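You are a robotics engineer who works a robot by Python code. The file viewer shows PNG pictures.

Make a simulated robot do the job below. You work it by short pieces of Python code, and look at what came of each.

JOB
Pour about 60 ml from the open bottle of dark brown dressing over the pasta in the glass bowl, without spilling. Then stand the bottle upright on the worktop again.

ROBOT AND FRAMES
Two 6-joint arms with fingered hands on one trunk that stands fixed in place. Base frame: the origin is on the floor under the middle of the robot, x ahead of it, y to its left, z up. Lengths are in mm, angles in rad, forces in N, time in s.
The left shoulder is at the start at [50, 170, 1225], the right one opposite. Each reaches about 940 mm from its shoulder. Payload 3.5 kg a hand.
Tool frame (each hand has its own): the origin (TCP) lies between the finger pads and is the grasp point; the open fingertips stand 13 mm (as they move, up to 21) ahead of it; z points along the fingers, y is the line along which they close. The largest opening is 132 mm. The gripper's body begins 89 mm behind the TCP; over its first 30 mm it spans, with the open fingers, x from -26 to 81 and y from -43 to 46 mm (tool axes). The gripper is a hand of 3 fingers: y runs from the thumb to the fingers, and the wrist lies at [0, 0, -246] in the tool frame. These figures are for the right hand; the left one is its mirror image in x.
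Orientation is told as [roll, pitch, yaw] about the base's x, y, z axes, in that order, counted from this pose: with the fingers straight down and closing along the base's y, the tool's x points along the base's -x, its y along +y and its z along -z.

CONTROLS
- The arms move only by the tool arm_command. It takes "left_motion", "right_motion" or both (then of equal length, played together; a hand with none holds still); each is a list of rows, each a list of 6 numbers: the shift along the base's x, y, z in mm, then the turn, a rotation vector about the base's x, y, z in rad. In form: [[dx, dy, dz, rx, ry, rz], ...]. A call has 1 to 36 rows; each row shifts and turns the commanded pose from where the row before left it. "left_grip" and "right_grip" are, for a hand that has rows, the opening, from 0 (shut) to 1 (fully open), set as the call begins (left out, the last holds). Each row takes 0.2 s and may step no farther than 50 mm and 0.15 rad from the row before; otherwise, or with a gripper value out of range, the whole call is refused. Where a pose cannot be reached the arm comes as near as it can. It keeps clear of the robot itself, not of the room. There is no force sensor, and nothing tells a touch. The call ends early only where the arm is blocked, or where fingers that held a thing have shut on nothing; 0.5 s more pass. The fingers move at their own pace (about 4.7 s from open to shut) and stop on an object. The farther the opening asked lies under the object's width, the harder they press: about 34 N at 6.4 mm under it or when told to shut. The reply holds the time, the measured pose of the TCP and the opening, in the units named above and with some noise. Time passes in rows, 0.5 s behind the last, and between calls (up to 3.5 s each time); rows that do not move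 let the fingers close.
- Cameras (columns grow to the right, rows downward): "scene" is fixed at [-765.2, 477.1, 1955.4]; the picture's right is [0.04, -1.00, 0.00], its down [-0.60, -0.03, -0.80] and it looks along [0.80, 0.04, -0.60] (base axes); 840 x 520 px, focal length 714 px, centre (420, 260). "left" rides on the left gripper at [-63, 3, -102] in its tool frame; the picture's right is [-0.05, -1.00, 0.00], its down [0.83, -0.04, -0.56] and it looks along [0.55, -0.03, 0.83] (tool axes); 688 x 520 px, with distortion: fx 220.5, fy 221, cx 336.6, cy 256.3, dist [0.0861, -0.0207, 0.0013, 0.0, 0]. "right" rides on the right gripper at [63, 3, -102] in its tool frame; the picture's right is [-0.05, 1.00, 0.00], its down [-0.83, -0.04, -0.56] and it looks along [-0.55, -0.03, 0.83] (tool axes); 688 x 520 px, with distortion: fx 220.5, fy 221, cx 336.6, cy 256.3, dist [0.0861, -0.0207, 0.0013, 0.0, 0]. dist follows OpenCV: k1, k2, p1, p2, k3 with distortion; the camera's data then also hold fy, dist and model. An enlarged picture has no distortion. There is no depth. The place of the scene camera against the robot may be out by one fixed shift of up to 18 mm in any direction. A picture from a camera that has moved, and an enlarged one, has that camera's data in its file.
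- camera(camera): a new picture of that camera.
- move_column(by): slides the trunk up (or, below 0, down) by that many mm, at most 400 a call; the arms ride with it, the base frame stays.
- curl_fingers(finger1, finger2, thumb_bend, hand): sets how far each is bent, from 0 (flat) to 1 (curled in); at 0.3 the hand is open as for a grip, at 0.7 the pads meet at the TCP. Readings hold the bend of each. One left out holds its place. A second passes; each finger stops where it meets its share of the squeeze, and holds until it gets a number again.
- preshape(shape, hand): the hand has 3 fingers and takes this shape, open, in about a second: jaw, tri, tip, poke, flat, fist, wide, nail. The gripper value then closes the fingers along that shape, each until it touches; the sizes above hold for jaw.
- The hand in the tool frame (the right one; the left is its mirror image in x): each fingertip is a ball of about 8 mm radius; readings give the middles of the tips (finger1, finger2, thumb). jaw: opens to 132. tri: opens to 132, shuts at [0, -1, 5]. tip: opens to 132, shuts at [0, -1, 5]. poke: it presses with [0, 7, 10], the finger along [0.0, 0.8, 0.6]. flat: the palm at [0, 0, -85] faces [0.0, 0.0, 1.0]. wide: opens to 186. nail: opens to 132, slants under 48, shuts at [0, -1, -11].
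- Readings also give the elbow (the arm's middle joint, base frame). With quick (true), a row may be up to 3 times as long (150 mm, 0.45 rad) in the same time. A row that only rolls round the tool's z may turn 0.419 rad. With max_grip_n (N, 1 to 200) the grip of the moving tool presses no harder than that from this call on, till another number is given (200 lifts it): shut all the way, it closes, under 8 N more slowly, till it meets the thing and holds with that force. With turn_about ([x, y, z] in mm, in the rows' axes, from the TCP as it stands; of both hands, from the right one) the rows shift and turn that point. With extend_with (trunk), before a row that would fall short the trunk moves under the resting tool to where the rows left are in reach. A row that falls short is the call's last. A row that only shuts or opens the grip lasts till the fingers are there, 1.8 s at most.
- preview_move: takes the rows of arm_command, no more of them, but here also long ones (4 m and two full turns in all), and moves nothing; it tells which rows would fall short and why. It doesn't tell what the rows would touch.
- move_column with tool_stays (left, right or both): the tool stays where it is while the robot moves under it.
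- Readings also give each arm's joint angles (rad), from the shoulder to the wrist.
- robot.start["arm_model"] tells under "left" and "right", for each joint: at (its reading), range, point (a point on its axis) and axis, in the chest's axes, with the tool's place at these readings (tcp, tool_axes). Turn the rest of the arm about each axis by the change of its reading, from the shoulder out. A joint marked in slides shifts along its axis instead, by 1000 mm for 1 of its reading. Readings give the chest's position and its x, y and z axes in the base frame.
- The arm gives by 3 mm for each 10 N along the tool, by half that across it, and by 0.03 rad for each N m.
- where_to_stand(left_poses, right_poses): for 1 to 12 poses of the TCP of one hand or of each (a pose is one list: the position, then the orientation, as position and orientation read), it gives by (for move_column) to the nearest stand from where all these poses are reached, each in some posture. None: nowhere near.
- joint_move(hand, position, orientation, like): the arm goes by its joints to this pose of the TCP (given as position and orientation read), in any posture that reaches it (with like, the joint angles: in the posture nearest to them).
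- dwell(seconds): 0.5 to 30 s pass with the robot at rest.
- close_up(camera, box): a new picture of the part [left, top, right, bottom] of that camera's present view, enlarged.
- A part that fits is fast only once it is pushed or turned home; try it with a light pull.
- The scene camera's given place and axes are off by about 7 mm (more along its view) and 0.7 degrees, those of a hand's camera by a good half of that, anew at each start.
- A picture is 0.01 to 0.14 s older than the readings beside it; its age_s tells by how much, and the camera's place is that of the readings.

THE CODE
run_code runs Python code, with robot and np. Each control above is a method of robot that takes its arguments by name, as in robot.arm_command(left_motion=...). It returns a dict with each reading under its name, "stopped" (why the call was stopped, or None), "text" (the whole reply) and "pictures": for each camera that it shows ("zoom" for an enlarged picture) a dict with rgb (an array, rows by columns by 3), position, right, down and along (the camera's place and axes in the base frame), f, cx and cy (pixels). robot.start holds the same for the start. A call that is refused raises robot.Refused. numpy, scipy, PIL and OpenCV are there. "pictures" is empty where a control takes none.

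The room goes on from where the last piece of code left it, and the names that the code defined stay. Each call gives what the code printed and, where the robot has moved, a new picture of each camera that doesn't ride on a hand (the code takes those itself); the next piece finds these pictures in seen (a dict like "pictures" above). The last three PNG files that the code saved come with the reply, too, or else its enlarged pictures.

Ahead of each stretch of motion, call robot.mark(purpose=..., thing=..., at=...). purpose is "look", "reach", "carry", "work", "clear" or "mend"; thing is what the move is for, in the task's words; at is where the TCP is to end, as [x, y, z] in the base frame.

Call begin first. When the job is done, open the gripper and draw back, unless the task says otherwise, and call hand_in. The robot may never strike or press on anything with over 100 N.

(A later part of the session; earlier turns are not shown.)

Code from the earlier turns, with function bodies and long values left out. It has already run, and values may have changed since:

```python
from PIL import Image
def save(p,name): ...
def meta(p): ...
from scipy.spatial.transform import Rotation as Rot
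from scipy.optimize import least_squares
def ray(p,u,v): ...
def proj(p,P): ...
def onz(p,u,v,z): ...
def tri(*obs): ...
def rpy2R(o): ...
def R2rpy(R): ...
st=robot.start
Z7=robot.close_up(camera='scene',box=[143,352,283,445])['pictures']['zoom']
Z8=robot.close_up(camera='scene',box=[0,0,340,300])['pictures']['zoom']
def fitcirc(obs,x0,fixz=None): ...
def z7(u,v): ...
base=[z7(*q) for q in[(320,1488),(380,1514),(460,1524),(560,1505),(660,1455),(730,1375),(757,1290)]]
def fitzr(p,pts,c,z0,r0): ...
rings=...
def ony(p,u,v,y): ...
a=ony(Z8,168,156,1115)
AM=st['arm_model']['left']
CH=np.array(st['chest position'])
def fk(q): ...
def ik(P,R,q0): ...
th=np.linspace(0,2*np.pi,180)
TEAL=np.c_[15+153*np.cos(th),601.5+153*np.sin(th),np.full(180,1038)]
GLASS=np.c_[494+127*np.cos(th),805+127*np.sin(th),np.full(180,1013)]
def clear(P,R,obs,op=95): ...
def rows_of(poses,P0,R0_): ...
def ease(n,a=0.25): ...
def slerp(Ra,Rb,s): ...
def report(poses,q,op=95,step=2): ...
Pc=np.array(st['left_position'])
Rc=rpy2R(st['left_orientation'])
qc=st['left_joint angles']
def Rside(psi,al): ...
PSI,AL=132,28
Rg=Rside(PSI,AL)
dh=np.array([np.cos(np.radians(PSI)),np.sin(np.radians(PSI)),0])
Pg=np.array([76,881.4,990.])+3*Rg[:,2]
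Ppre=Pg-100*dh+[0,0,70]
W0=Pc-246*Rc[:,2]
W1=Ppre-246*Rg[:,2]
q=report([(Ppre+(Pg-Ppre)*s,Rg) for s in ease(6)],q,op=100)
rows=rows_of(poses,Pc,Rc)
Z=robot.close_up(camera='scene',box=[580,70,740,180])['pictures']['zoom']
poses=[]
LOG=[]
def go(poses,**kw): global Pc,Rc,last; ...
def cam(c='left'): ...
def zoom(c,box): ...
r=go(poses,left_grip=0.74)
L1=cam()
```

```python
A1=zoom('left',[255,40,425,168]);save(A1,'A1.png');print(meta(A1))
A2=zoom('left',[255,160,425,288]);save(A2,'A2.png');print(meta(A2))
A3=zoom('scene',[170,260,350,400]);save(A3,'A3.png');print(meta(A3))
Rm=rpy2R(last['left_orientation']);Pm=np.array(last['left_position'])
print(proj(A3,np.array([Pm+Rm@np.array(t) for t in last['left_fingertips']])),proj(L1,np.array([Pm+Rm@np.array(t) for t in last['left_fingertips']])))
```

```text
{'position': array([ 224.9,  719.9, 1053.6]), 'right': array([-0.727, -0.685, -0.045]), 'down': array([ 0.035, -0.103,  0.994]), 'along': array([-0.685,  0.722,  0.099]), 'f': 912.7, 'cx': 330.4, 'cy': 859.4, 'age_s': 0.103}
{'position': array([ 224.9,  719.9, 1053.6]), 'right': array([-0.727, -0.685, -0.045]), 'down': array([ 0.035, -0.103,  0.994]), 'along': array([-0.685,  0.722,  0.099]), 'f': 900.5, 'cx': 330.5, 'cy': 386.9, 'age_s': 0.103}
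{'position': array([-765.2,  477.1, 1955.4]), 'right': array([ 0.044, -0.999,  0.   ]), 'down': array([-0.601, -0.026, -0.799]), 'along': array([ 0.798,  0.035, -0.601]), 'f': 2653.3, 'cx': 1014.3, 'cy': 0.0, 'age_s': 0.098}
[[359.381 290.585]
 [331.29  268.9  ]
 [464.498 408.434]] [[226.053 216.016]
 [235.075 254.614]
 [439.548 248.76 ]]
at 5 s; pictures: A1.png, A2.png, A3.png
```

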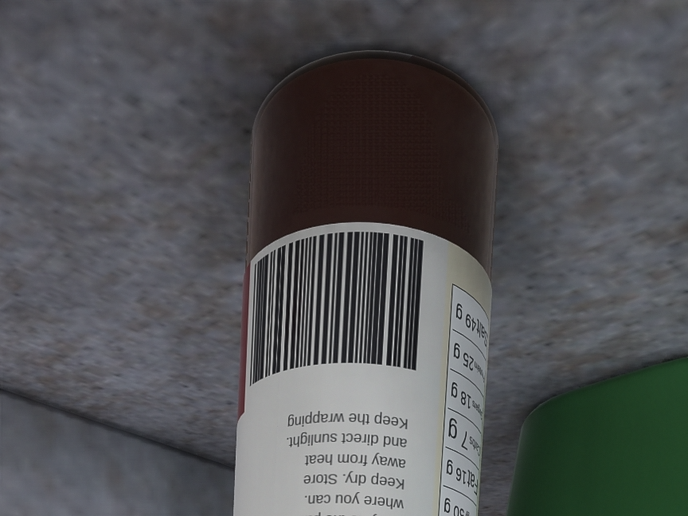

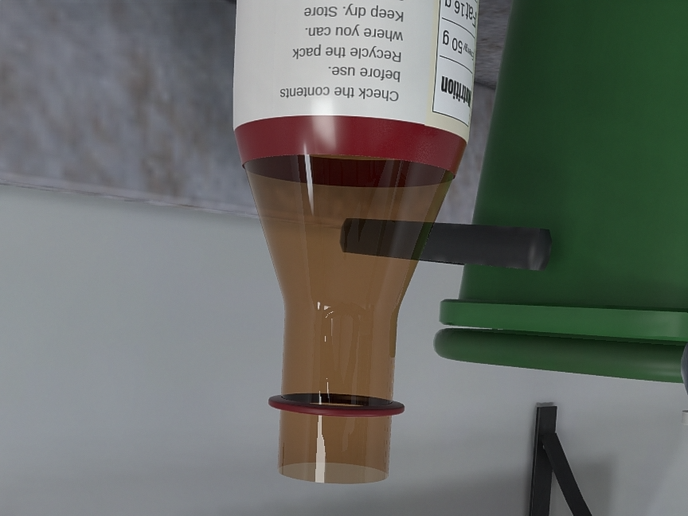

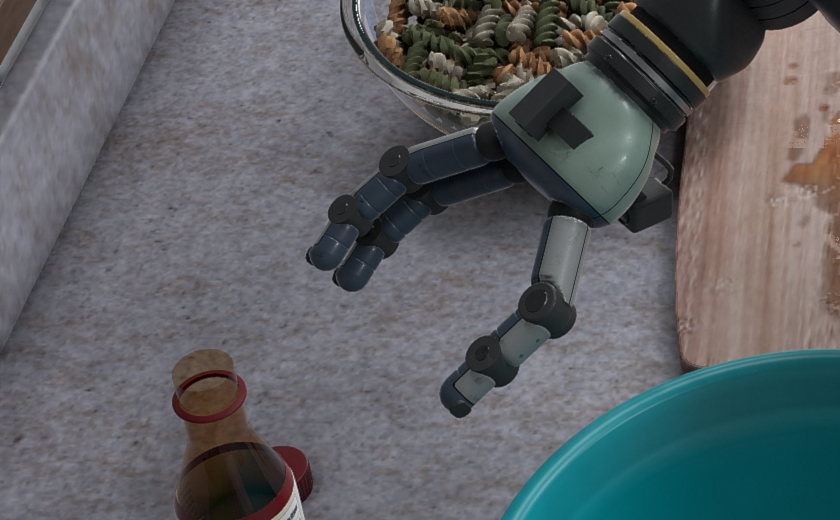

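```python
def corr(p):
    q=dict(p);q['cx']=p['cx']-8/2653.3*p['f'];q['cy']=p['cy']-13/2653.3*p['f'];return q
Z7c=corr(Z7)
ut=proj(Z7,[75.734,881.629,1100.211])[0];uc=proj(Z7,[75.762,881.599,1083.524])[0]
print(tri((Z7c,*ut),(A2,333,473)),tri((Z7c,*uc),(A2,336.5,407)))
print(tri((Z7,*ut),(A2,333,473)),tri((Z7,*uc),(A2,336.5,407)))
# silhouette pairs -> radius and height for a given axis
def sil(p,u,v,c):
    o,d=ray(p,u,v);t=((c-o[:2])@d[:2])/(d[:2]@d[:2]);Q=o+t*d
    n=np.array([d[1],-d[0]])/np.linalg.norm(d[:2]);return Q[2],(Q[:2]-c)@n
c=tri((Z7c,*uc),(A2,336.5,407))[0][:2]
for p,a,b in[(A1,(251,140),(498,150)),(A1,(245,260),(492,275)),(A1,(238,420),(483,430)),(A2,(235,20),(477,30)),(A2,(233,110),(471,125)),(A2,(243,163),(457,175)),(A2,(262,230),(430,238)),(A2,(284,308),(398,315)),(A2,(281,385),(393,390)),(A2,(278,470),(388,475))]:
    s1=sil(p,*a,c);s2=sil(p,*b,c);print(np.round([s1[0],s2[0],(s1[1]-s2[1])/2,(s1[1]+s2[1])/2],1))
print('base',fitzr(A1,[(375,50),(320,58),(275,87),(255,120),(430,61),(475,93),(495,130)],c,915,28))
print('labbot',fitzr(A1,[(250,258),(300,231),(365,222),(430,233),(485,270)],c,950,28))
for k,v in rings.items(): print(k,fitzr(Z7c,[z7(*q) for q in v],c,1000,20))
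print('base',fitzr(Z7c,base,c,915,28))
```

```text
(array([  72.217,  877.877, 1096.344]), [0.5, 0.5]) (array([  72.072,  877.789, 1079.841]), [0.5, 0.5])
(array([  73.096,  880.181, 1099.12 ]), [2.9, 2.9]) (array([  73.209,  879.998, 1082.462]), [2.9, 2.9])
[916.  916.2  27.5  -0.5]
[941.1 942.3  27.9  -0.4]
[975.6 975.6  28.1  -0.3]
[990.5 990.4  28.3  -0. ]
[1010.9 1012.    28.2   -0.1]
[1022.9 1023.5   25.5   -0.2]
[1038.2 1038.4   20.2    0. ]
[1056.6 1057.    13.9    0.4]
[1075.4 1075.3   13.7    0.5]
[1096.4 1096.4   13.6    0.5]
base (array([913.706,  26.709]), np.float64(0.5211087030503059))
labbot (array([946.306,  28.563]), np.float64(0.2599048798075465))
top (array([1095.797,   13.443]), np.float64(0.25068802107496957))
collar (array([1079.087,   16.621]), np.float64(0.22644390517292834))
labtop (array([1022.394,   25.042]), np.float64(0.7820239457329059))
labbot (array([945.295,  28.685]), np.float64(0.5073592116186703))
liq (array([987.652,  24.987]), np.float64(0.5366091306502341))
base (array([912.314,  27.139]), np.float64(0.5214989493295086))
at 5 s; pictures: none, as the robot has not moved
```

```python
BC=np.array([72.1,877.8]);ZB=911.0
Pg=np.r_[BC,985.]+7*Rg[:,2]
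robot.mark(purpose='reach',thing='open bottle of dark brown dressing',at=[float(x) for x in Pg])
P0=Pc.copy()
r=go([(P0+(Pg-P0)*s,Rg) for s in ease(9,0.35)])
L2=cam();save(L2,'L2.png');print(proj(L2,[np.r_[BC,ZB],np.r_[BC,985],np.r_[BC,1096.3]]))
A=zoom('scene',[160,300,380,460]);save(A,'A.png')
```

```text
t 7.3 stopped None P [ 69.  881.3 983.2] err [ 1.036 -1.093  1.486] [-0.108 -0.06  -0.135] open 94.9 chest [0.1, 2.3, 1224.7]
[[340.847  95.263]
 [333.766 253.587]
 [324.191 461.252]]
at 7 s; pictures: scene, L2.png, A.png
```

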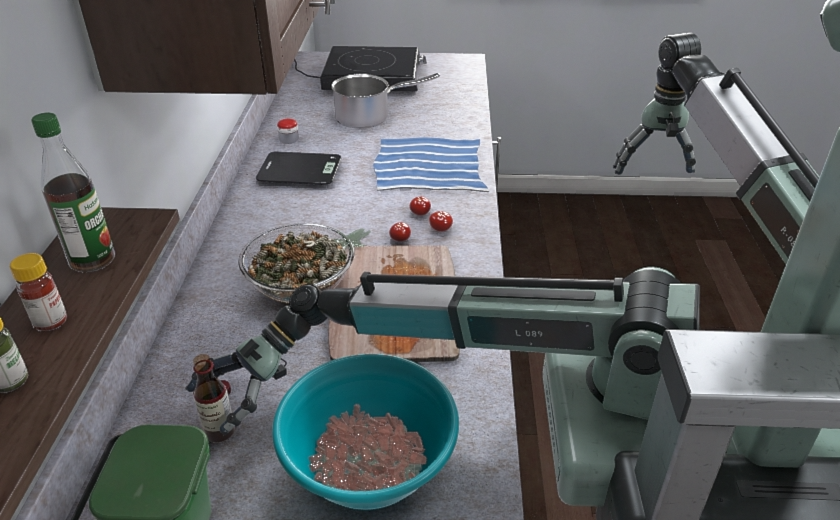

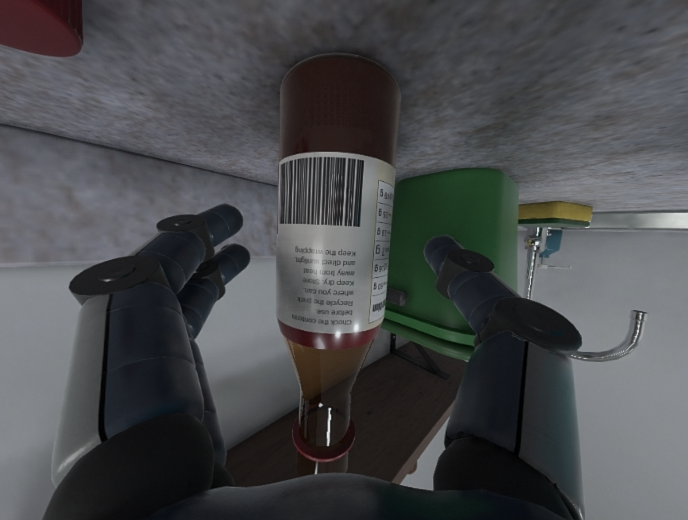

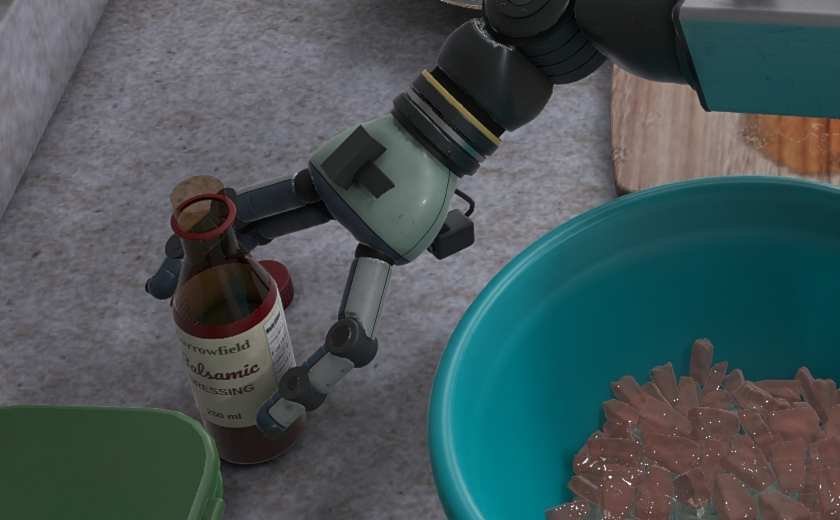

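```python
B0=zoom('left',[130,40,550,490]);save(B0,'B0.png');print(meta(B0))
r=go([(Pc,Rc)],left_grip=0.0,max_grip_n=28);print(r['text'])
L3=cam();save(L3,'L3.png')
A=zoom('scene',[150,345,290,450]);save(A,'A.png');Agrip=A
```

```text
{'position': array([149. , 794.6, 975.2]), 'right': array([-0.728, -0.684, -0.046]), 'down': array([ 0.033, -0.103,  0.994]), 'along': array([-0.685,  0.722,  0.098]), 'f': 269.1, 'cx': 340.2, 'cy': 249.5, 'age_s': 0.107}
t 10.2 stopped None P [ 68.8 881.3 983. ] err [ 0.836 -1.093  1.286] [-0.108 -0.06  -0.135] open 45.6 chest [0.1, 2.3, 1224.7]
time: 10.2
left_position: [68.8, 881.3, 983.0]
left_orientation: [-0.001, 1.08, -0.841]
left_opening: 45.6
left_shape: jaw
left_bend: [0.55, 0.58, 0.56]
left_fingertips: [[-11.7, 33.1, 5.0], [11.6, 27.7, 5.7], [-0.3, -30.5, 4.8]]
left_joint angles: [1.281, 1.354, 0.0, 0.166, -1.124, -0.986, -0.061]
left_elbow: [182.6, 623.3, 1121.9]
right_position: [563.8, 45.6, 1201.6]
right_orientation: [-0.002, -0.001, 0.001]
right_opening: 131.9
right_shape: jaw
right_bend: [0.3, 0.3, 0.3]
right_fingertips: [[11.5, 74.3, 5.1], [-12.5, 74.7, 4.3], [-0.3, -75.1, 4.1]]
right_joint angles: [-0.396, 1.953, 0.0, 0.18, 0.0, -1.953, -1.175]
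right_elbow: [480.2, 7.9, 1413.1]
left joints allow a turn about the tool's z of: [2.967, -2.967]
trunk travel left (down, up): [-710.0, 0.0]
chest position: [0.1, 2.3, 1224.7]
chest axes: [[1.0, 0.0, 0.0002], [0.0, 1.0, -0.0009], [-0.0002, 0.0009, 1.0]]
at 10 s; pictures: scene, B0.png, L3.png, A.png
```

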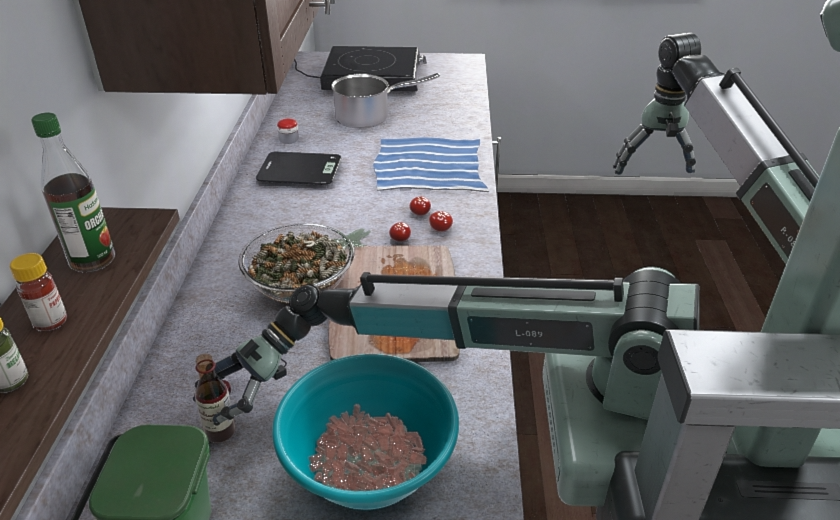

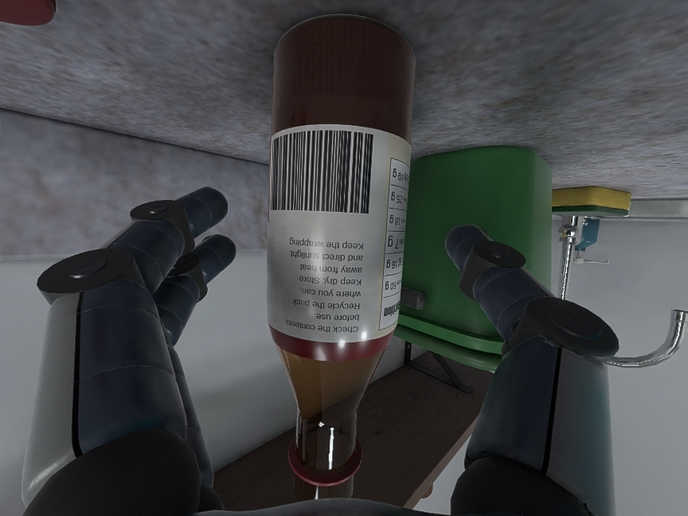

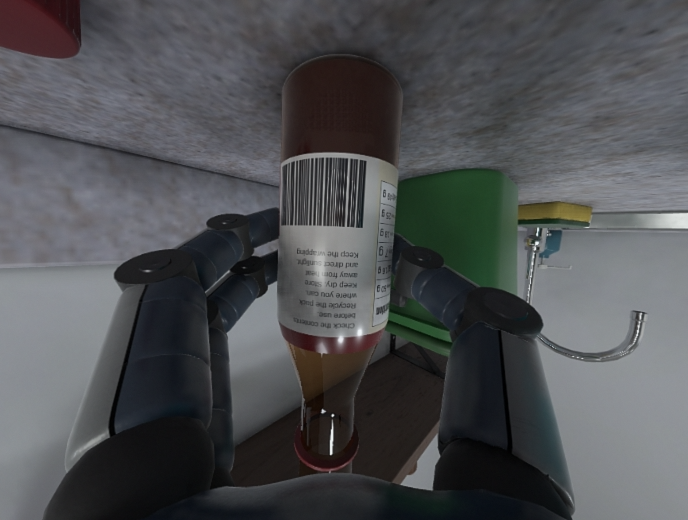

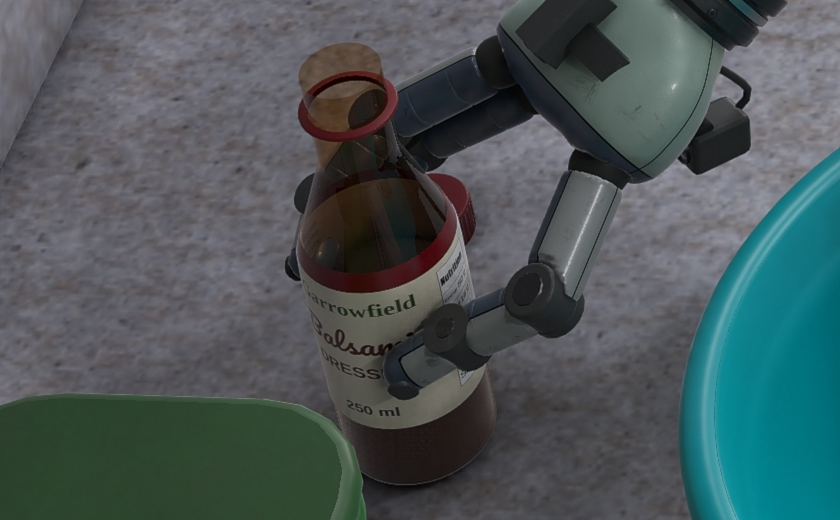

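```python
Pgrasp,Rgrasp=Pc.copy(),Rc.copy()
B0w=np.r_[BC+np.array([-0.7,-0.7]),ZB]
Tb=Pgrasp-B0w   # commanded TCP in the bottle frame
HB=185.3
PH=np.array([1.5,5,101,106,112,127,146,152,185.3]);PR=np.array([25,27,27,26.4,24.4,19.2,12.9,12.6,12.6])
hh=np.linspace(1.5,HB,800);rr=np.interp(hh,PH,PR)
def vol_line(a,b):  # liquid where s < a+b*h (s: across the bottle, upward)
    s=np.clip((a+b*hh)/rr,-1,1);A=rr**2*(np.arcsin(s)+np.pi/2+s*np.sqrt(1-s*s));return A.sum()*(hh[1]-hh[0])/1000
def Vkeep(t,head=0):
    k=1/np.tan(np.radians(t));return vol_line(-PR[-1]+head+k*HB,-k)
print([(t,round(Vkeep(t))) for t in range(70,92)])
AZ=5;BETA=25;YAW=AZ+90-BETA-PSI
pd=np.array([np.cos(np.radians(AZ)),np.sin(np.radians(AZ)),0]);ax=np.cross([0,0,1],pd)
def Mb(t,yaw=YAW): return Rot.from_rotvec(ax*np.radians(t)).as_matrix()@Rot.from_euler('z',yaw,degrees=True).as_matrix()
lipb=Mb(0).T@pd*13+[0,0,HB]
def pour_pose(t,lip):
    M=Mb(t);return lip+M@(Tb-lipb),M@Rgrasp
def clear2(P,R,obs):
    sp=[]
    for y,z,rad in((33,5,10),(43,-21,12),(55,-47,14),(42,-66,12),(30,-85,12)):
        for x,sg in((12,1),(-12,1),(0,-1)): sp.append((P+R@np.array([x,sg*y,z]),rad,'f'))
    M=R@Rgrasp.T;B=P-M@Tb
    for h in range(0,186,8): sp.append((B+M[:,2]*h,np.interp(h,PH,PR)+1.5,'b'))
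    return min((round(np.linalg.norm(obs-c,axis=1).min()-r),n) for c,r,n in sp),round(min(c[2]-r for c,r,n in sp))
def lip_at(t): return np.r_[np.array([494,805])-15*pd[:2],1068+(86-t)*1.9]
for t in(50,60,70,80,86,90): 
    P,R=pour_pose(t,lip_at(t));print(t,P,clear2(P,R,GLASS),clear(P,R,GLASS,50),ik(P,R,last['left_joint angles']).round(2))
def sm(x): x=np.clip(x,0,1);return x*x*(3-2*x)
def bez(pts,s):
    pts=[np.array(p,float) for p in pts]
    while len(pts)>1: pts=[a+(b-a)*s for a,b in zip(pts[:-1],pts[1:])]
    return pts[0]
T1=68
Pend,Rend=pour_pose(T1,lip_at(T1))
ctrl=[Pgrasp,Pgrasp+[0,0,110],Pend+[-150,30,35],Pend]
carry=[]
for s in ease(30,0.25):
    carry.append((bez(ctrl,s),Mb(T1*sm((s-0.35)/0.75)/sm(0.65/0.75),YAW*sm((s-0.1)/0.8))@Rgrasp))
q=last['left_joint angles']
for i,(P,R) in enumerate(carry):
    q=ik(P,R,q)
    if i%2: print(i,P.round(),round(np.degrees(np.arccos((R@Rgrasp.T)[2,2].clip(-1,1)))),q.round(2),clear(P,R,TEAL,80),clear(P,R,GLASS,50),clear2(P,R,GLASS))
rows=rows_of(carry,Pc,Rc);print(np.linalg.norm(np.array(rows)[:,:3],axis=1).max(),np.linalg.norm(np.array(rows)[:,3:],axis=1).max())
print(robot.preview_move(left_motion=rows+rows_of([pour_pose(90,lip_at(90))],Pend,Rend))['text'])
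```

```text
[(70, 280), (71, 276), (72, 271), (73, 266), (74, 261), (75, 254), (76, 246), (77, 237), (78, 226), (79, 214), (80, 200), (81, 187), (82, 172), (83, 158), (84, 143), (85, 128), (86, 113), (87, 99), (88, 85), (89, 71), (90, 58), (91, 46)]
50 [ 385.093  800.723 1070.   ] ((7, 'b'), 1001) (24, 'f') [ 0.85  1.55  0.    0.16 -0.85 -1.07 -1.41]
60 [ 375.027  799.842 1068.308] ((16, 'f'), 1010) (13, 'f') [ 0.83  1.54  0.    0.17 -0.93 -1.16 -1.49]
70 [ 368.108  799.237 1068.108] ((13, 'f'), 1021) (10, 'f') [ 0.82  1.52  0.    0.18 -1.02 -1.24 -1.58]
80 [ 364.547  798.925 1068.829] ((14, 'f'), 1026) (13, 'f') [ 0.8   1.5   0.    0.2  -1.11 -1.31 -1.66]
86 [ 364.071  798.883 1069.454] ((14, 'f'), 1023) (11, 'f') [ 0.79  1.48  0.    0.2  -1.16 -1.36 -1.72]
90 [ 364.451  798.917 1069.87 ] ((13, 'f'), 1021) (10, 'f') [ 0.78  1.47  0.    0.21 -1.2  -1.38 -1.75]
1 [ 68. 882. 987.] 0 [ 1.28  1.36  0.    0.17 -1.12 -0.99 -0.07] (29, 'a') (141, 'h') ((213, 'f'), 890)
3 [  70.  882. 1002.] 0 [ 1.28  1.38  0.    0.16 -1.11 -1.   -0.09] (41, 'a') (147, 'h') ((212, 'f'), 905)
5 [  76.  880. 1021.] 0 [ 1.27  1.42  0.    0.16 -1.09 -1.02 -0.12] (44, 'f') (154, 'h') ((208, 'f'), 924)
7 [  87.  876. 1040.] 0 [ 1.26  1.45  0.    0.15 -1.07 -1.   -0.18] (52, 'f') (167, 'h') ((202, 'f'), 942)
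9 [ 104.  870. 1055.] 0 [ 1.25  1.47  0.    0.13 -1.03 -0.93 -0.26] (49, 'c') (171, 'c') ((189, 'f'), 958)
11 [ 125.  864. 1067.] 0 [ 1.25  1.49  0.    0.1  -0.97 -0.83 -0.38] (46, 'c') (170, 'c') ((173, 'f'), 970)
13 [ 149.  856. 1076.] 4 [ 1.24  1.5   0.    0.09 -0.93 -0.73 -0.54] (44, 'c') (169, 'c') ((154, 'f'), 979)
15 [ 177.  848. 1082.] 12 [ 1.21  1.51  0.    0.07 -0.87 -0.68 -0.77] (45, 'c') (155, 'f') ((133, 'f'), 986)
17 [ 207.  839. 1085.] 21 [ 1.17  1.53  0.    0.07 -0.8  -0.7  -1.04] (54, 'c') (131, 'f') ((111, 'f'), 993)
19 [ 239.  830. 1086.] 33 [ 1.12  1.55  0.    0.08 -0.76 -0.78 -1.28] (71, 'c') (101, 'f') ((90, 'f'), 1001)
21 [ 274.  821. 1084.] 44 [ 1.04  1.56  0.    0.1  -0.78 -0.91 -1.45] (97, 'c') (69, 'f') ((66, 'f'), 1009)
23 [ 309.  813. 1080.] 55 [ 0.95  1.56  0.    0.13 -0.85 -1.04 -1.54] (128, 'c') (41, 'f') ((43, 'f'), 1015)
25 [ 340.  805. 1074.] 63 [ 0.88  1.54  0.    0.16 -0.94 -1.15 -1.55] (157, 'c') (22, 'f') ((25, 'f'), 1018)
27 [ 362.  801. 1070.] 67 [ 0.83  1.53  0.    0.17 -0.99 -1.21 -1.56] (176, 'c') (12, 'f') ((15, 'f'), 1019)
29 [ 369.  799. 1068.] 68 [ 0.82  1.52  0.    0.18 -1.   -1.22 -1.56] (180, 'a') (10, 'f') ((13, 'f'), 1018)
18.3014229080899 0.12043708469600128
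every row is in reach
left fingertips at the last pose, as now bent (base frame): [[353.0, 783.0, 1041.0], [374.0, 797.0, 1041.0], [362.0, 815.0, 1097.0]]
at 10 s; pictures: scene
```

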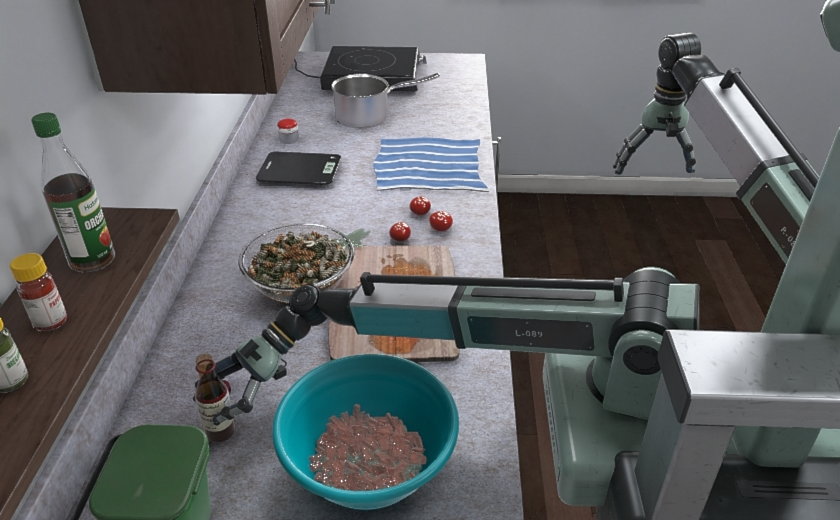

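```python
def lip_at(t): return np.r_[np.array([492,803])-15*pd[:2],1071+(86-t)*1.95]
Pend,Rend=pour_pose(T1,lip_at(T1))
ctrl=[Pgrasp,Pgrasp+[0,0,110],Pend+[-150,30,35],Pend]
carry=[(bez(ctrl,s),Mb(T1*sm((s-0.35)/0.75)/sm(0.65/0.75),YAW*sm((s-0.1)/0.8))@Rgrasp) for s in ease(32,0.25)]
robot.mark(purpose='carry',thing='open bottle of dark brown dressing',at=[float(x) for x in Pend])
r=go(carry);print(r['left_fingertips'])
L4=cam();save(L4,'L4.png')
B1=zoom('left',[130,40,550,490]);save(B1,'B1.png')
A=zoom('scene',[200,170,400,330]);save(A,'A.png');A68=A
```

```text
t 16.9 stopped None P [ 369.1  799.7 1073.3] err [1.871 2.365 1.344] [0.036 0.043 0.161] open 45.3 chest [0.6, 2.3, 1224.7]
[[-11.7, 33.1, 5.0], [11.6, 27.7, 5.7], [-0.3, -30.5, 4.8]]
at 17 s; pictures: scene, L4.png, B1.png, A.png
```

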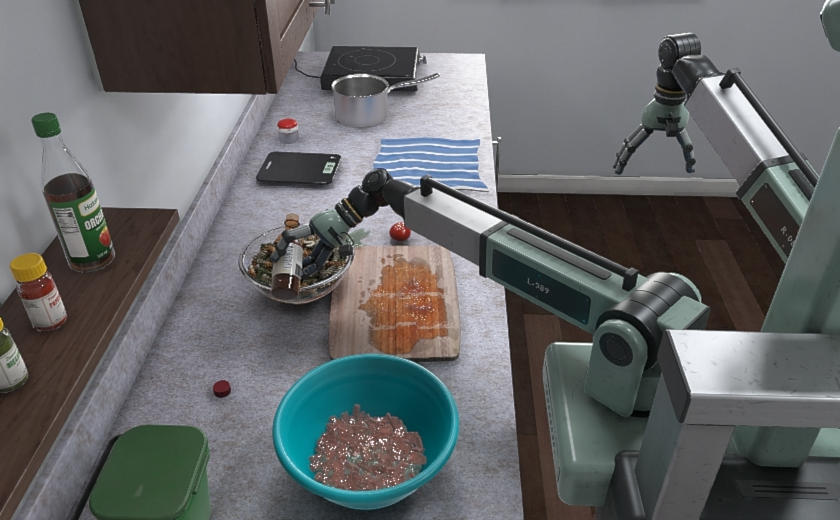

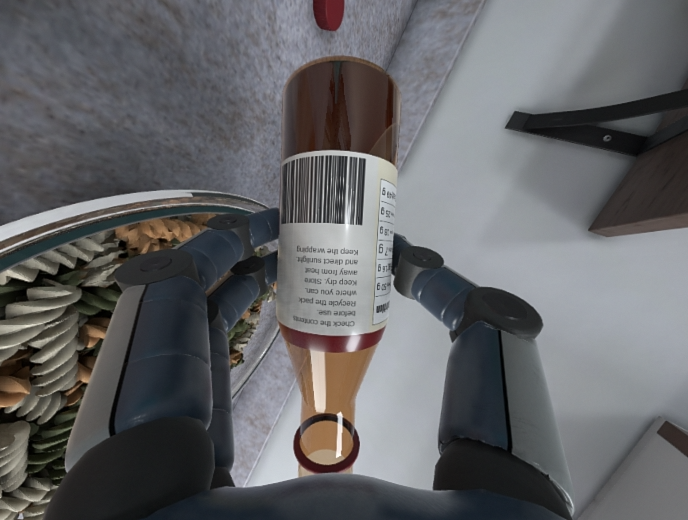

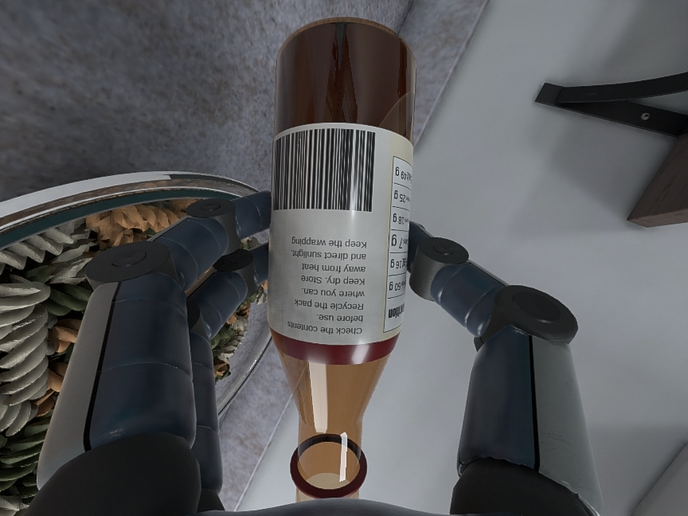

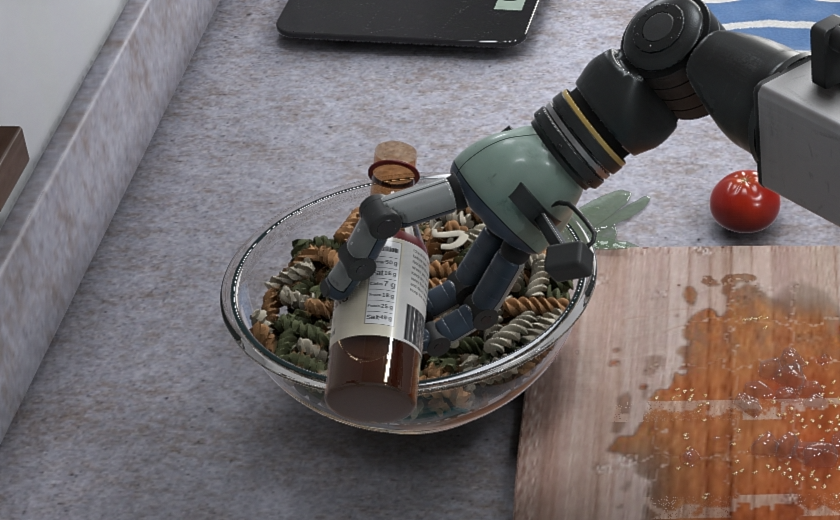

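```python
def saveg(p,name,g=0.6,sc=1):
    im=Image.fromarray(np.asarray(p['rgb']).astype(np.uint8))
    if sc!=1: im=im.resize((int(im.width*sc),int(im.height*sc)),Image.LANCZOS)
    Image.fromarray(((np.asarray(im)/255.)**g*255).astype(np.uint8)).save(name)
BOXB=[255,45,425,175];BOXT=[215,315,435,485]
C1=zoom('left',BOXB);saveg(C1,'C1.png',0.55,2)
C2=zoom('left',BOXT);saveg(C2,'C2.png',0.8,2)
C3=zoom('scene',[215,208,365,305]);saveg(C3,'C3.png',0.7,2)
```

```text
at 17 s; pictures: C1.png, C2.png, C3.png
```

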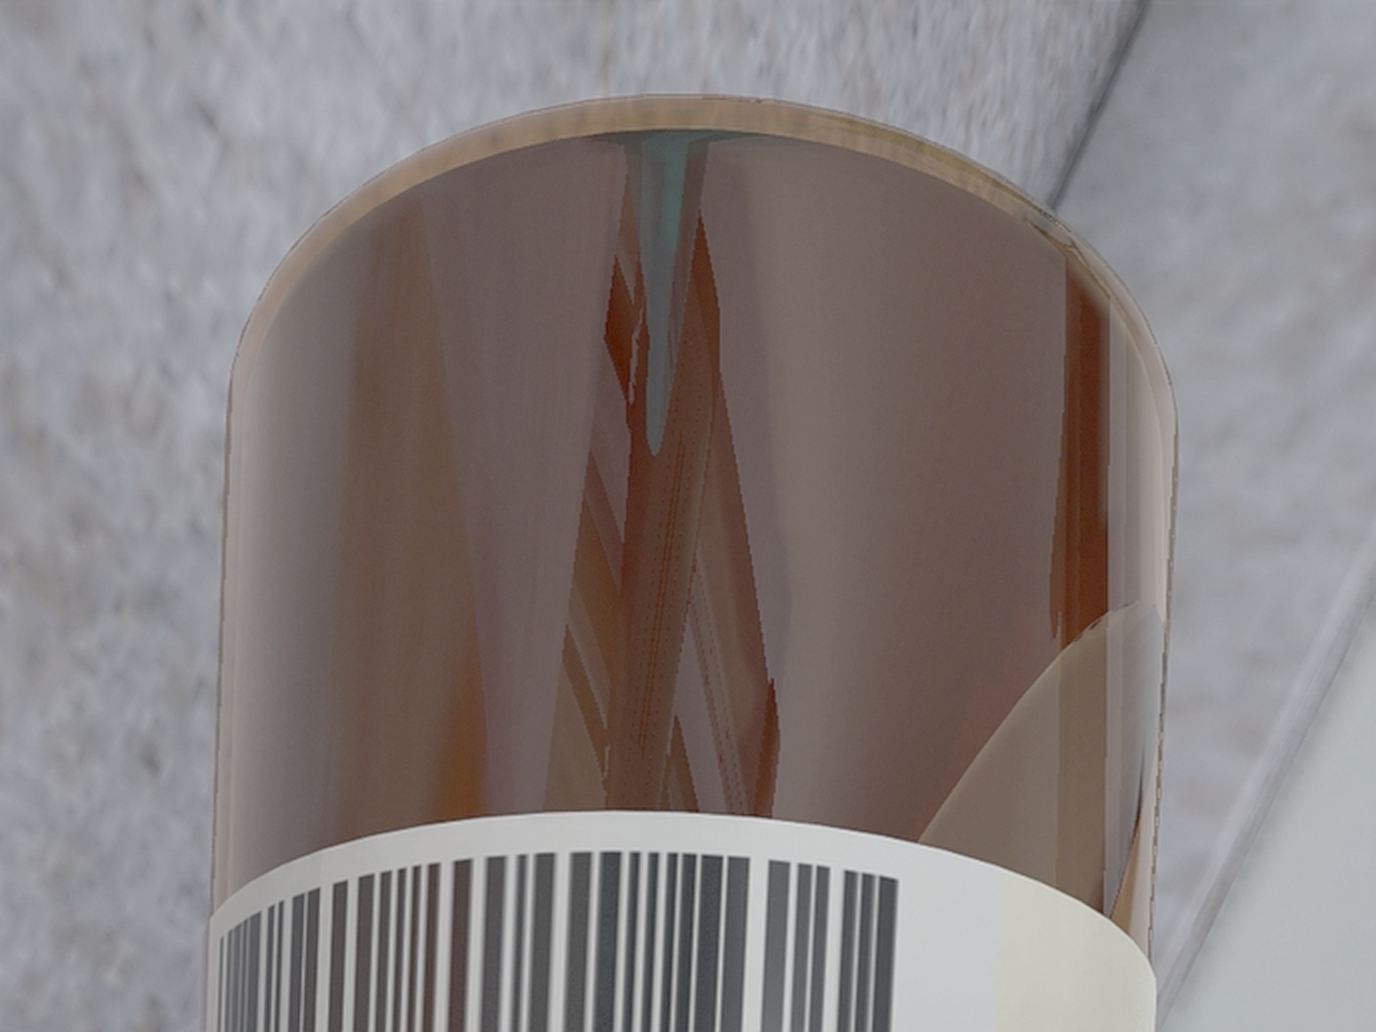

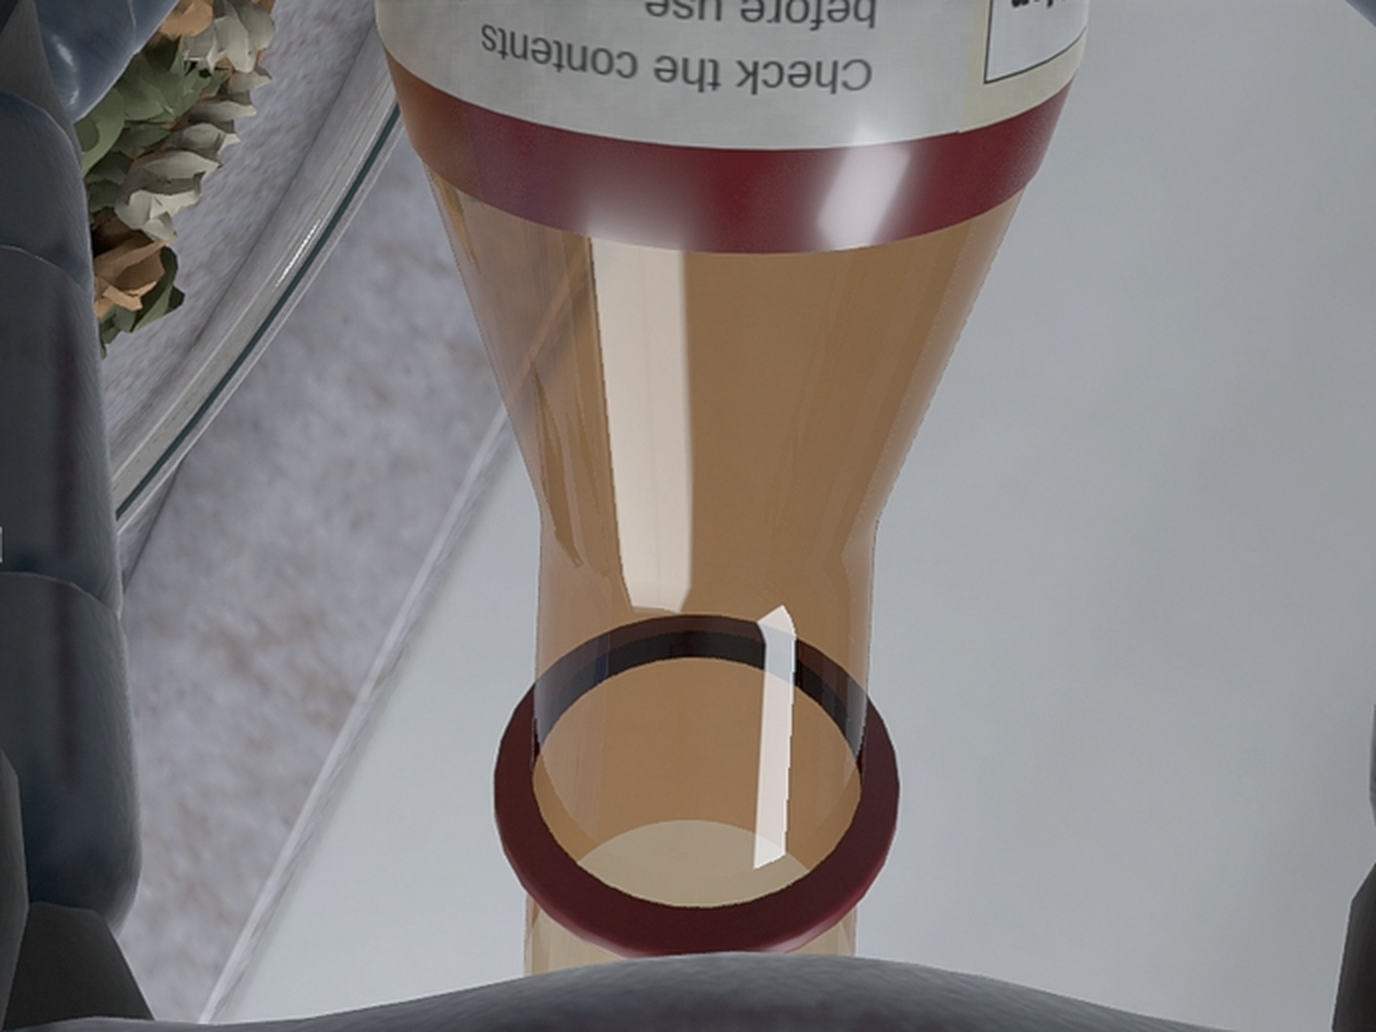

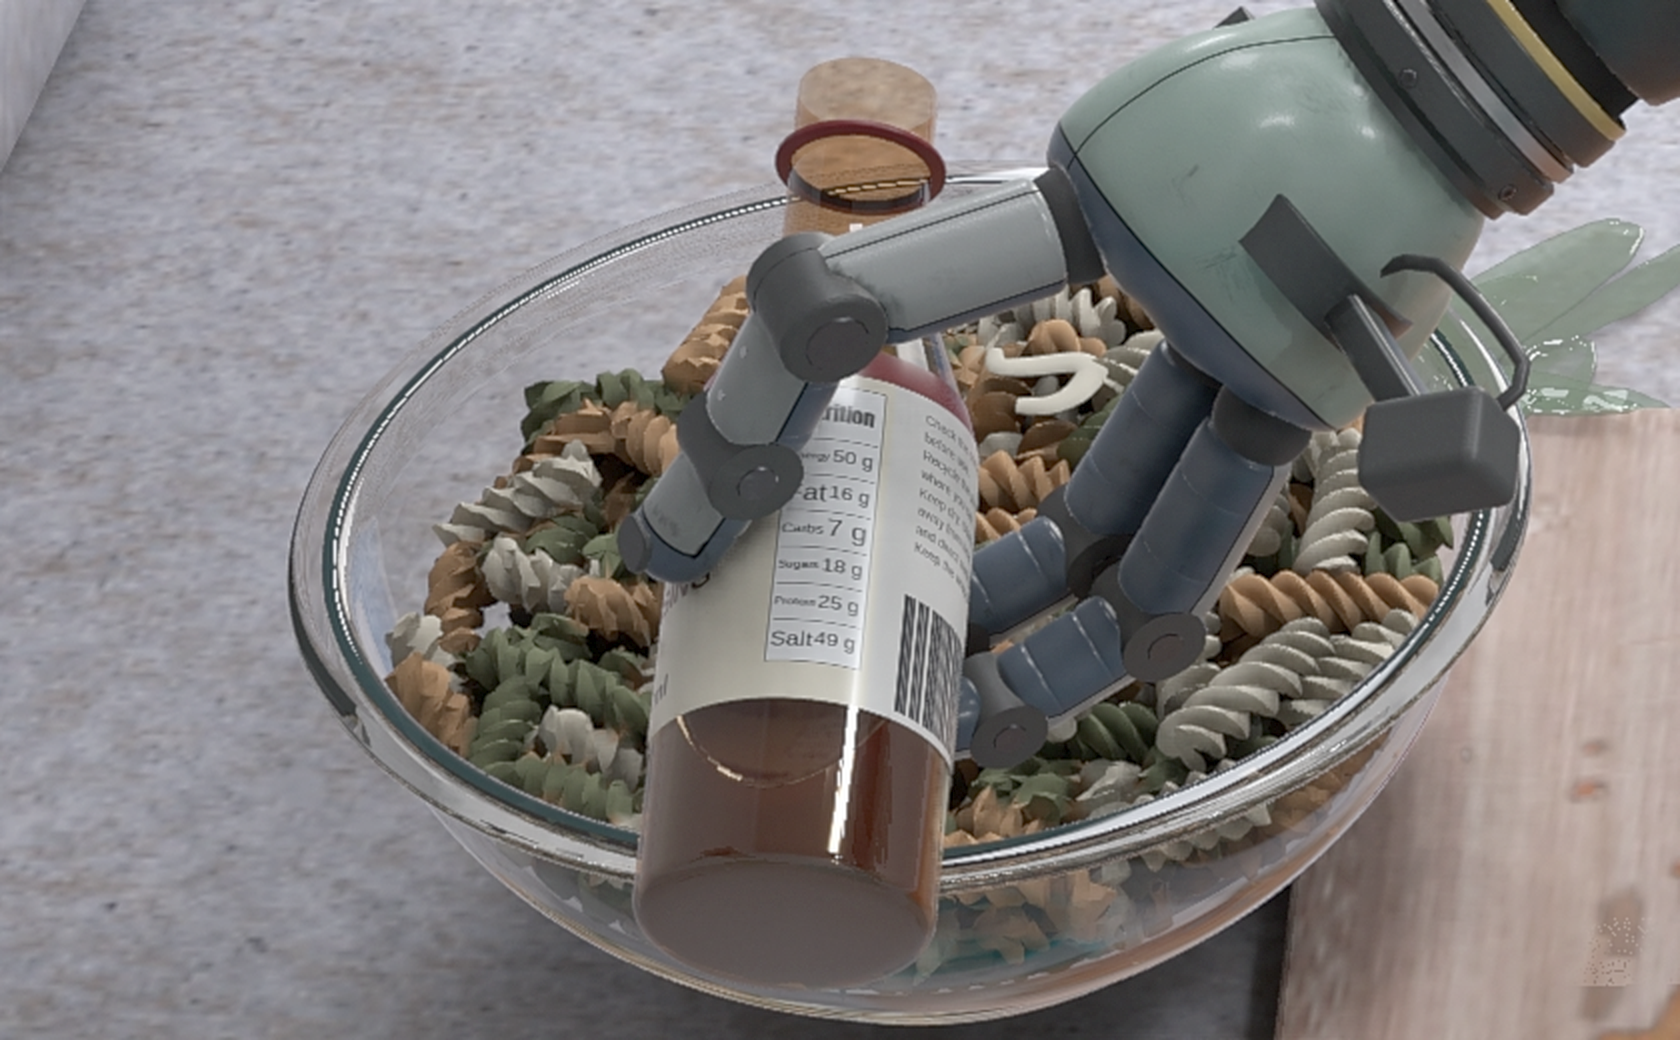

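```python
def h2(pts): return [((u+.5)/2-.5,(v+.5)/2-.5) for u,v in pts]
def frame(a):
    a=a/np.linalg.norm(a);e=np.cross([0,0,1.],a) if abs(a[2])<.99 else np.cross([1.,0,0],a);e/=np.linalg.norm(e);return a,e,np.cross(a,e)
def ring_res(p,pts,B,a,h,rad):
    a,e,f=frame(a);out=[];t=np.linspace(0,2*np.pi,721)
    uv=proj(p,B+a*h+rad*(np.outer(np.cos(t),e)+np.outer(np.sin(t),f)))
    for q in pts:
        i=np.argmin(np.linalg.norm(uv[:-1]-q,axis=1));d=uv[i+1]-uv[i];d/=np.linalg.norm(d)
        w=np.array(q)-uv[i];out.append((w[0]*d[1]-w[1]*d[0])/p['f']*np.linalg.norm(B+a*h-p['position']))
    return out
def sil_res(p,pts,B,a,rad):
    out=[]
    for q in pts:
        o,d=ray(p,*q);n=np.cross(d,a);n/=np.linalg.norm(n);out.append(abs((o-B)@n)-rad)
    return out
def fitpose(items,B,a,free=None):
    a0,e,f=frame(a);free=free or {};keys=list(free)
    def res(x):
        aa=a0+e*x[3]/100+f*x[4]/100;aa/=np.linalg.norm(aa);par=dict(PAR);o=[]
        for k,v in zip(keys,x[5:]): par[k]+=v;o.append(v*0.15/free[k])
        for kind,p,pts,h,rad in items:
            o+=ring_res(p,pts,B+x[:3],aa,par[h],par[rad]) if kind=='r' else sil_res(p,pts,B+x[:3],aa,par[rad])
        return o
    s=least_squares(res,np.zeros(5+len(keys)),loss='soft_l1',f_scale=0.3);x=s.x
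    aa=a0+e*x[3]/100+f*x[4]/100;aa/=np.linalg.norm(aa)
    return B+x[:3],aa,{k:round(PAR[k]+v,2) for k,v in zip(keys,x[5:])},np.abs(s.fun).max()
PAR=dict(hl0=35.2,rl=28.3,hl1=111.8,rl1=25.4,hc=168.8,rc=16.6,ht=185.3,rt=13.5,rb=28.0,rn=13.7,ri=27.0,hi=2.5,ri0=26.5)
M=Rc@Rgrasp.T;Bn=Pc-M@Tb;an=M[:,2]
items=[('r',C1,h2([(212,916),(270,868),(400,830),(520,814),(640,810),(780,818),(920,843),(1040,880),(1112,920),(1150,960)]),'hl0','rl'),
('s',C1,h2([(228,420),(221,620),(213,860),(1177,480),(1166,700),(1154,900)]),None,'rb'),
('r',C2,h2([(430,167),(500,209),(590,238),(760,253),(900,240),(980,215),(1022,189)]),'hl1','rl1'),
('r',C2,h2([(494,785),(520,870),(600,936),(810,930),(875,872),(899,790),(868,700),(535,685),(700,614)]),'hc','rc'),
('r',C2,h2([(580,861),(630,830),(690,820),(750,830),(808,870)]),'ht','rt'),
('s',C2,h2([(539,570),(536,660),(873,580),(869,670)]),None,'rn'),
('s',C2,h2([(525,950),(856,945)]),None,'rt'),
('r',C1,h2([(290,285),(350,220),(450,168),(560,140),(680,130),(800,139),(920,170),(1020,220),(1100,292)]),'hi','ri0')]
B68,a68,par,e=fitpose(items,Bn,an,dict(rl=.3,hl1=.7,rl1=.5,hc=.7,rc=.3,ht=.7,rb=.3,rn=.3,rt=.3,hi=5,ri0=5));print(B68,Bn,np.degrees(np.arccos(a68[2])),a68,an,par,e)
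PAR.update(par)
it0=[('r',B0,[(273,139),(300,126),(340,123),(380,128),(410,145)],'hl0','rl'),('r',B0,[(277,346),(300,356),(335,361),(365,359),(386,352)],'hl1','rl1'),('r',B0,[(288,455),(325,488),(362,460),(298,478),(352,479)],'hc','rc'),('s',B0,[(274,60),(272,120),(415,70),(412,130)],None,'rb'),('s',B0,[(297,420),(357,425)],None,'rn')]
print(fitpose(it0,np.r_[BC,ZB],np.array([0,0,1.])))
def hit(p,pts,B,a):
    a,e,f=frame(a);up=f if f[2]>0 else -f;out=[]
    for q in pts:
        o,d=ray(p,*q);t0=np.linalg.norm(B+a*80-o);t=np.linspace(max(5,t0-150),t0+150,12000);X=o+np.outer(t,d)-B
        h=X@a;rad=np.linalg.norm(X-np.outer(h,a),axis=1);g=rad-np.interp(h,PH,PR);ins=np.where((g<0)&(h>0)&(h<HB))[0]
        i=ins[0] if len(ins) else np.argmin(g);out.append([h[i],X[i]@up,(X[i]+B)[2]])
    return np.array(out)
H=np.r_[hit(C1,h2([(920,841),(960,782),(1000,724),(1050,665),(1100,620)]),B68,a68),hit(C2,h2([(588,245),(555,305),(520,370)]),B68,a68)];print(H)
b,a_=np.polyfit(H[:,0],H[:,1],1);print(a_,b,np.degrees(np.arctan(-1/b)),vol_line(a_,b))
print('inner sil',np.array(sil_res(C1,h2([(243,450),(235,650),(1160,480),(1156,580)]),B68,a68,0)))
```

```text
[ 300.079  788.783 1047.136] [ 301.052  786.294 1048.739] 66.73217424124637 [0.918 0.037 0.395] [0.924 0.081 0.375] {'rl': np.float64(28.18), 'hl1': np.float64(112.68), 'rl1': np.float64(25.39), 'hc': np.float64(168.3), 'rc': np.float64(16.61), 'ht': np.float64(185.65), 'rb': np.float64(27.68), 'rn': np.float64(13.66), 'rt': np.float64(13.64), 'hi': np.float64(3.99), 'ri0': np.float64(26.36)} 0.2504503071787447
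(array([ 70.558, 879.248, 910.095]), array([ 0.019, -0.012,  1.   ]), {}, np.float64(0.9808560759122774))
[[  34.559   19.727 1078.91 ]
 [  31.326   21.105 1078.899]
 [  27.976   22.46  1078.821]
 [  24.081   24.132 1078.818]
 [  20.21    25.735 1078.761]
 [ 114.193    0.414 1092.626]
 [ 120.159   -3.167 1091.693]
 [ 128.487   -8.496 1090.087]]
30.642811022091397 -0.28589782582565176 74.04488216270319 212.3520337205531
inner sil [26.737 26.814 26.732 26.823]
at 17 s; pictures: none, as the robot has not moved
```

```python
HB=185.6
PH=np.array([4,5,104.3,146,185.6]);PR=np.array([26.4,26.78,26.78,12.76,12.76])
hh=np.linspace(4,HB,1200);rr=np.interp(hh,PH,PR)
k=1/np.tan(np.radians(67.3));V0=vol_line(np.mean(H[:5,1]+k*H[:5,0]),-k);print('V0',V0)
print([(t,round(Vkeep(t))) for t in np.arange(80,90,.5)])
robot.mark(purpose='work',thing='pour dressing over the pasta in the glass bowl',at=[float(x) for x in pour_pose(87,lip_at(87))[0]])
TC=68
def tilt(t1,n,a=0.3):
    global TC
    r=go([pour_pose(t,lip_at(t)) for t in TC+(t1-TC)*ease(n,a)]);TC=t1;return r
r=tilt(80.5,10)
C4=zoom('left',BOXB);saveg(C4,'C4.png',0.55,2)
C5=zoom('left',BOXT);saveg(C5,'C5.png',0.8,2)
C6=zoom('scene',[215,208,365,305]);saveg(C6,'C6.png',0.7,1)
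```

```text
V0 170.15028244211578
[(np.float64(80.0), 192), (np.float64(80.5), 186), (np.float64(81.0), 179), (np.float64(81.5), 172), (np.float64(82.0), 165), (np.float64(82.5), 158), (np.float64(83.0), 151), (np.float64(83.5), 144), (np.float64(84.0), 136), (np.float64(84.5), 129), (np.float64(85.0), 122), (np.float64(85.5), 115), (np.float64(86.0), 108), (np.float64(86.5), 101), (np.float64(87.0), 94), (np.float64(87.5), 87), (np.float64(88.0), 80), (np.float64(88.5), 74), (np.float64(89.0), 67), (np.float64(89.5), 61)]
t 19.2 stopped None P [ 363.5  796.9 1073.3] err [ 1.041 -0.017  1.147] [-0.042 -0.089 -0.04 ] open 45.3 chest [0.6, 2.4, 1224.7]
at 20 s; pictures: scene, C4.png, C5.png, C6.png
```

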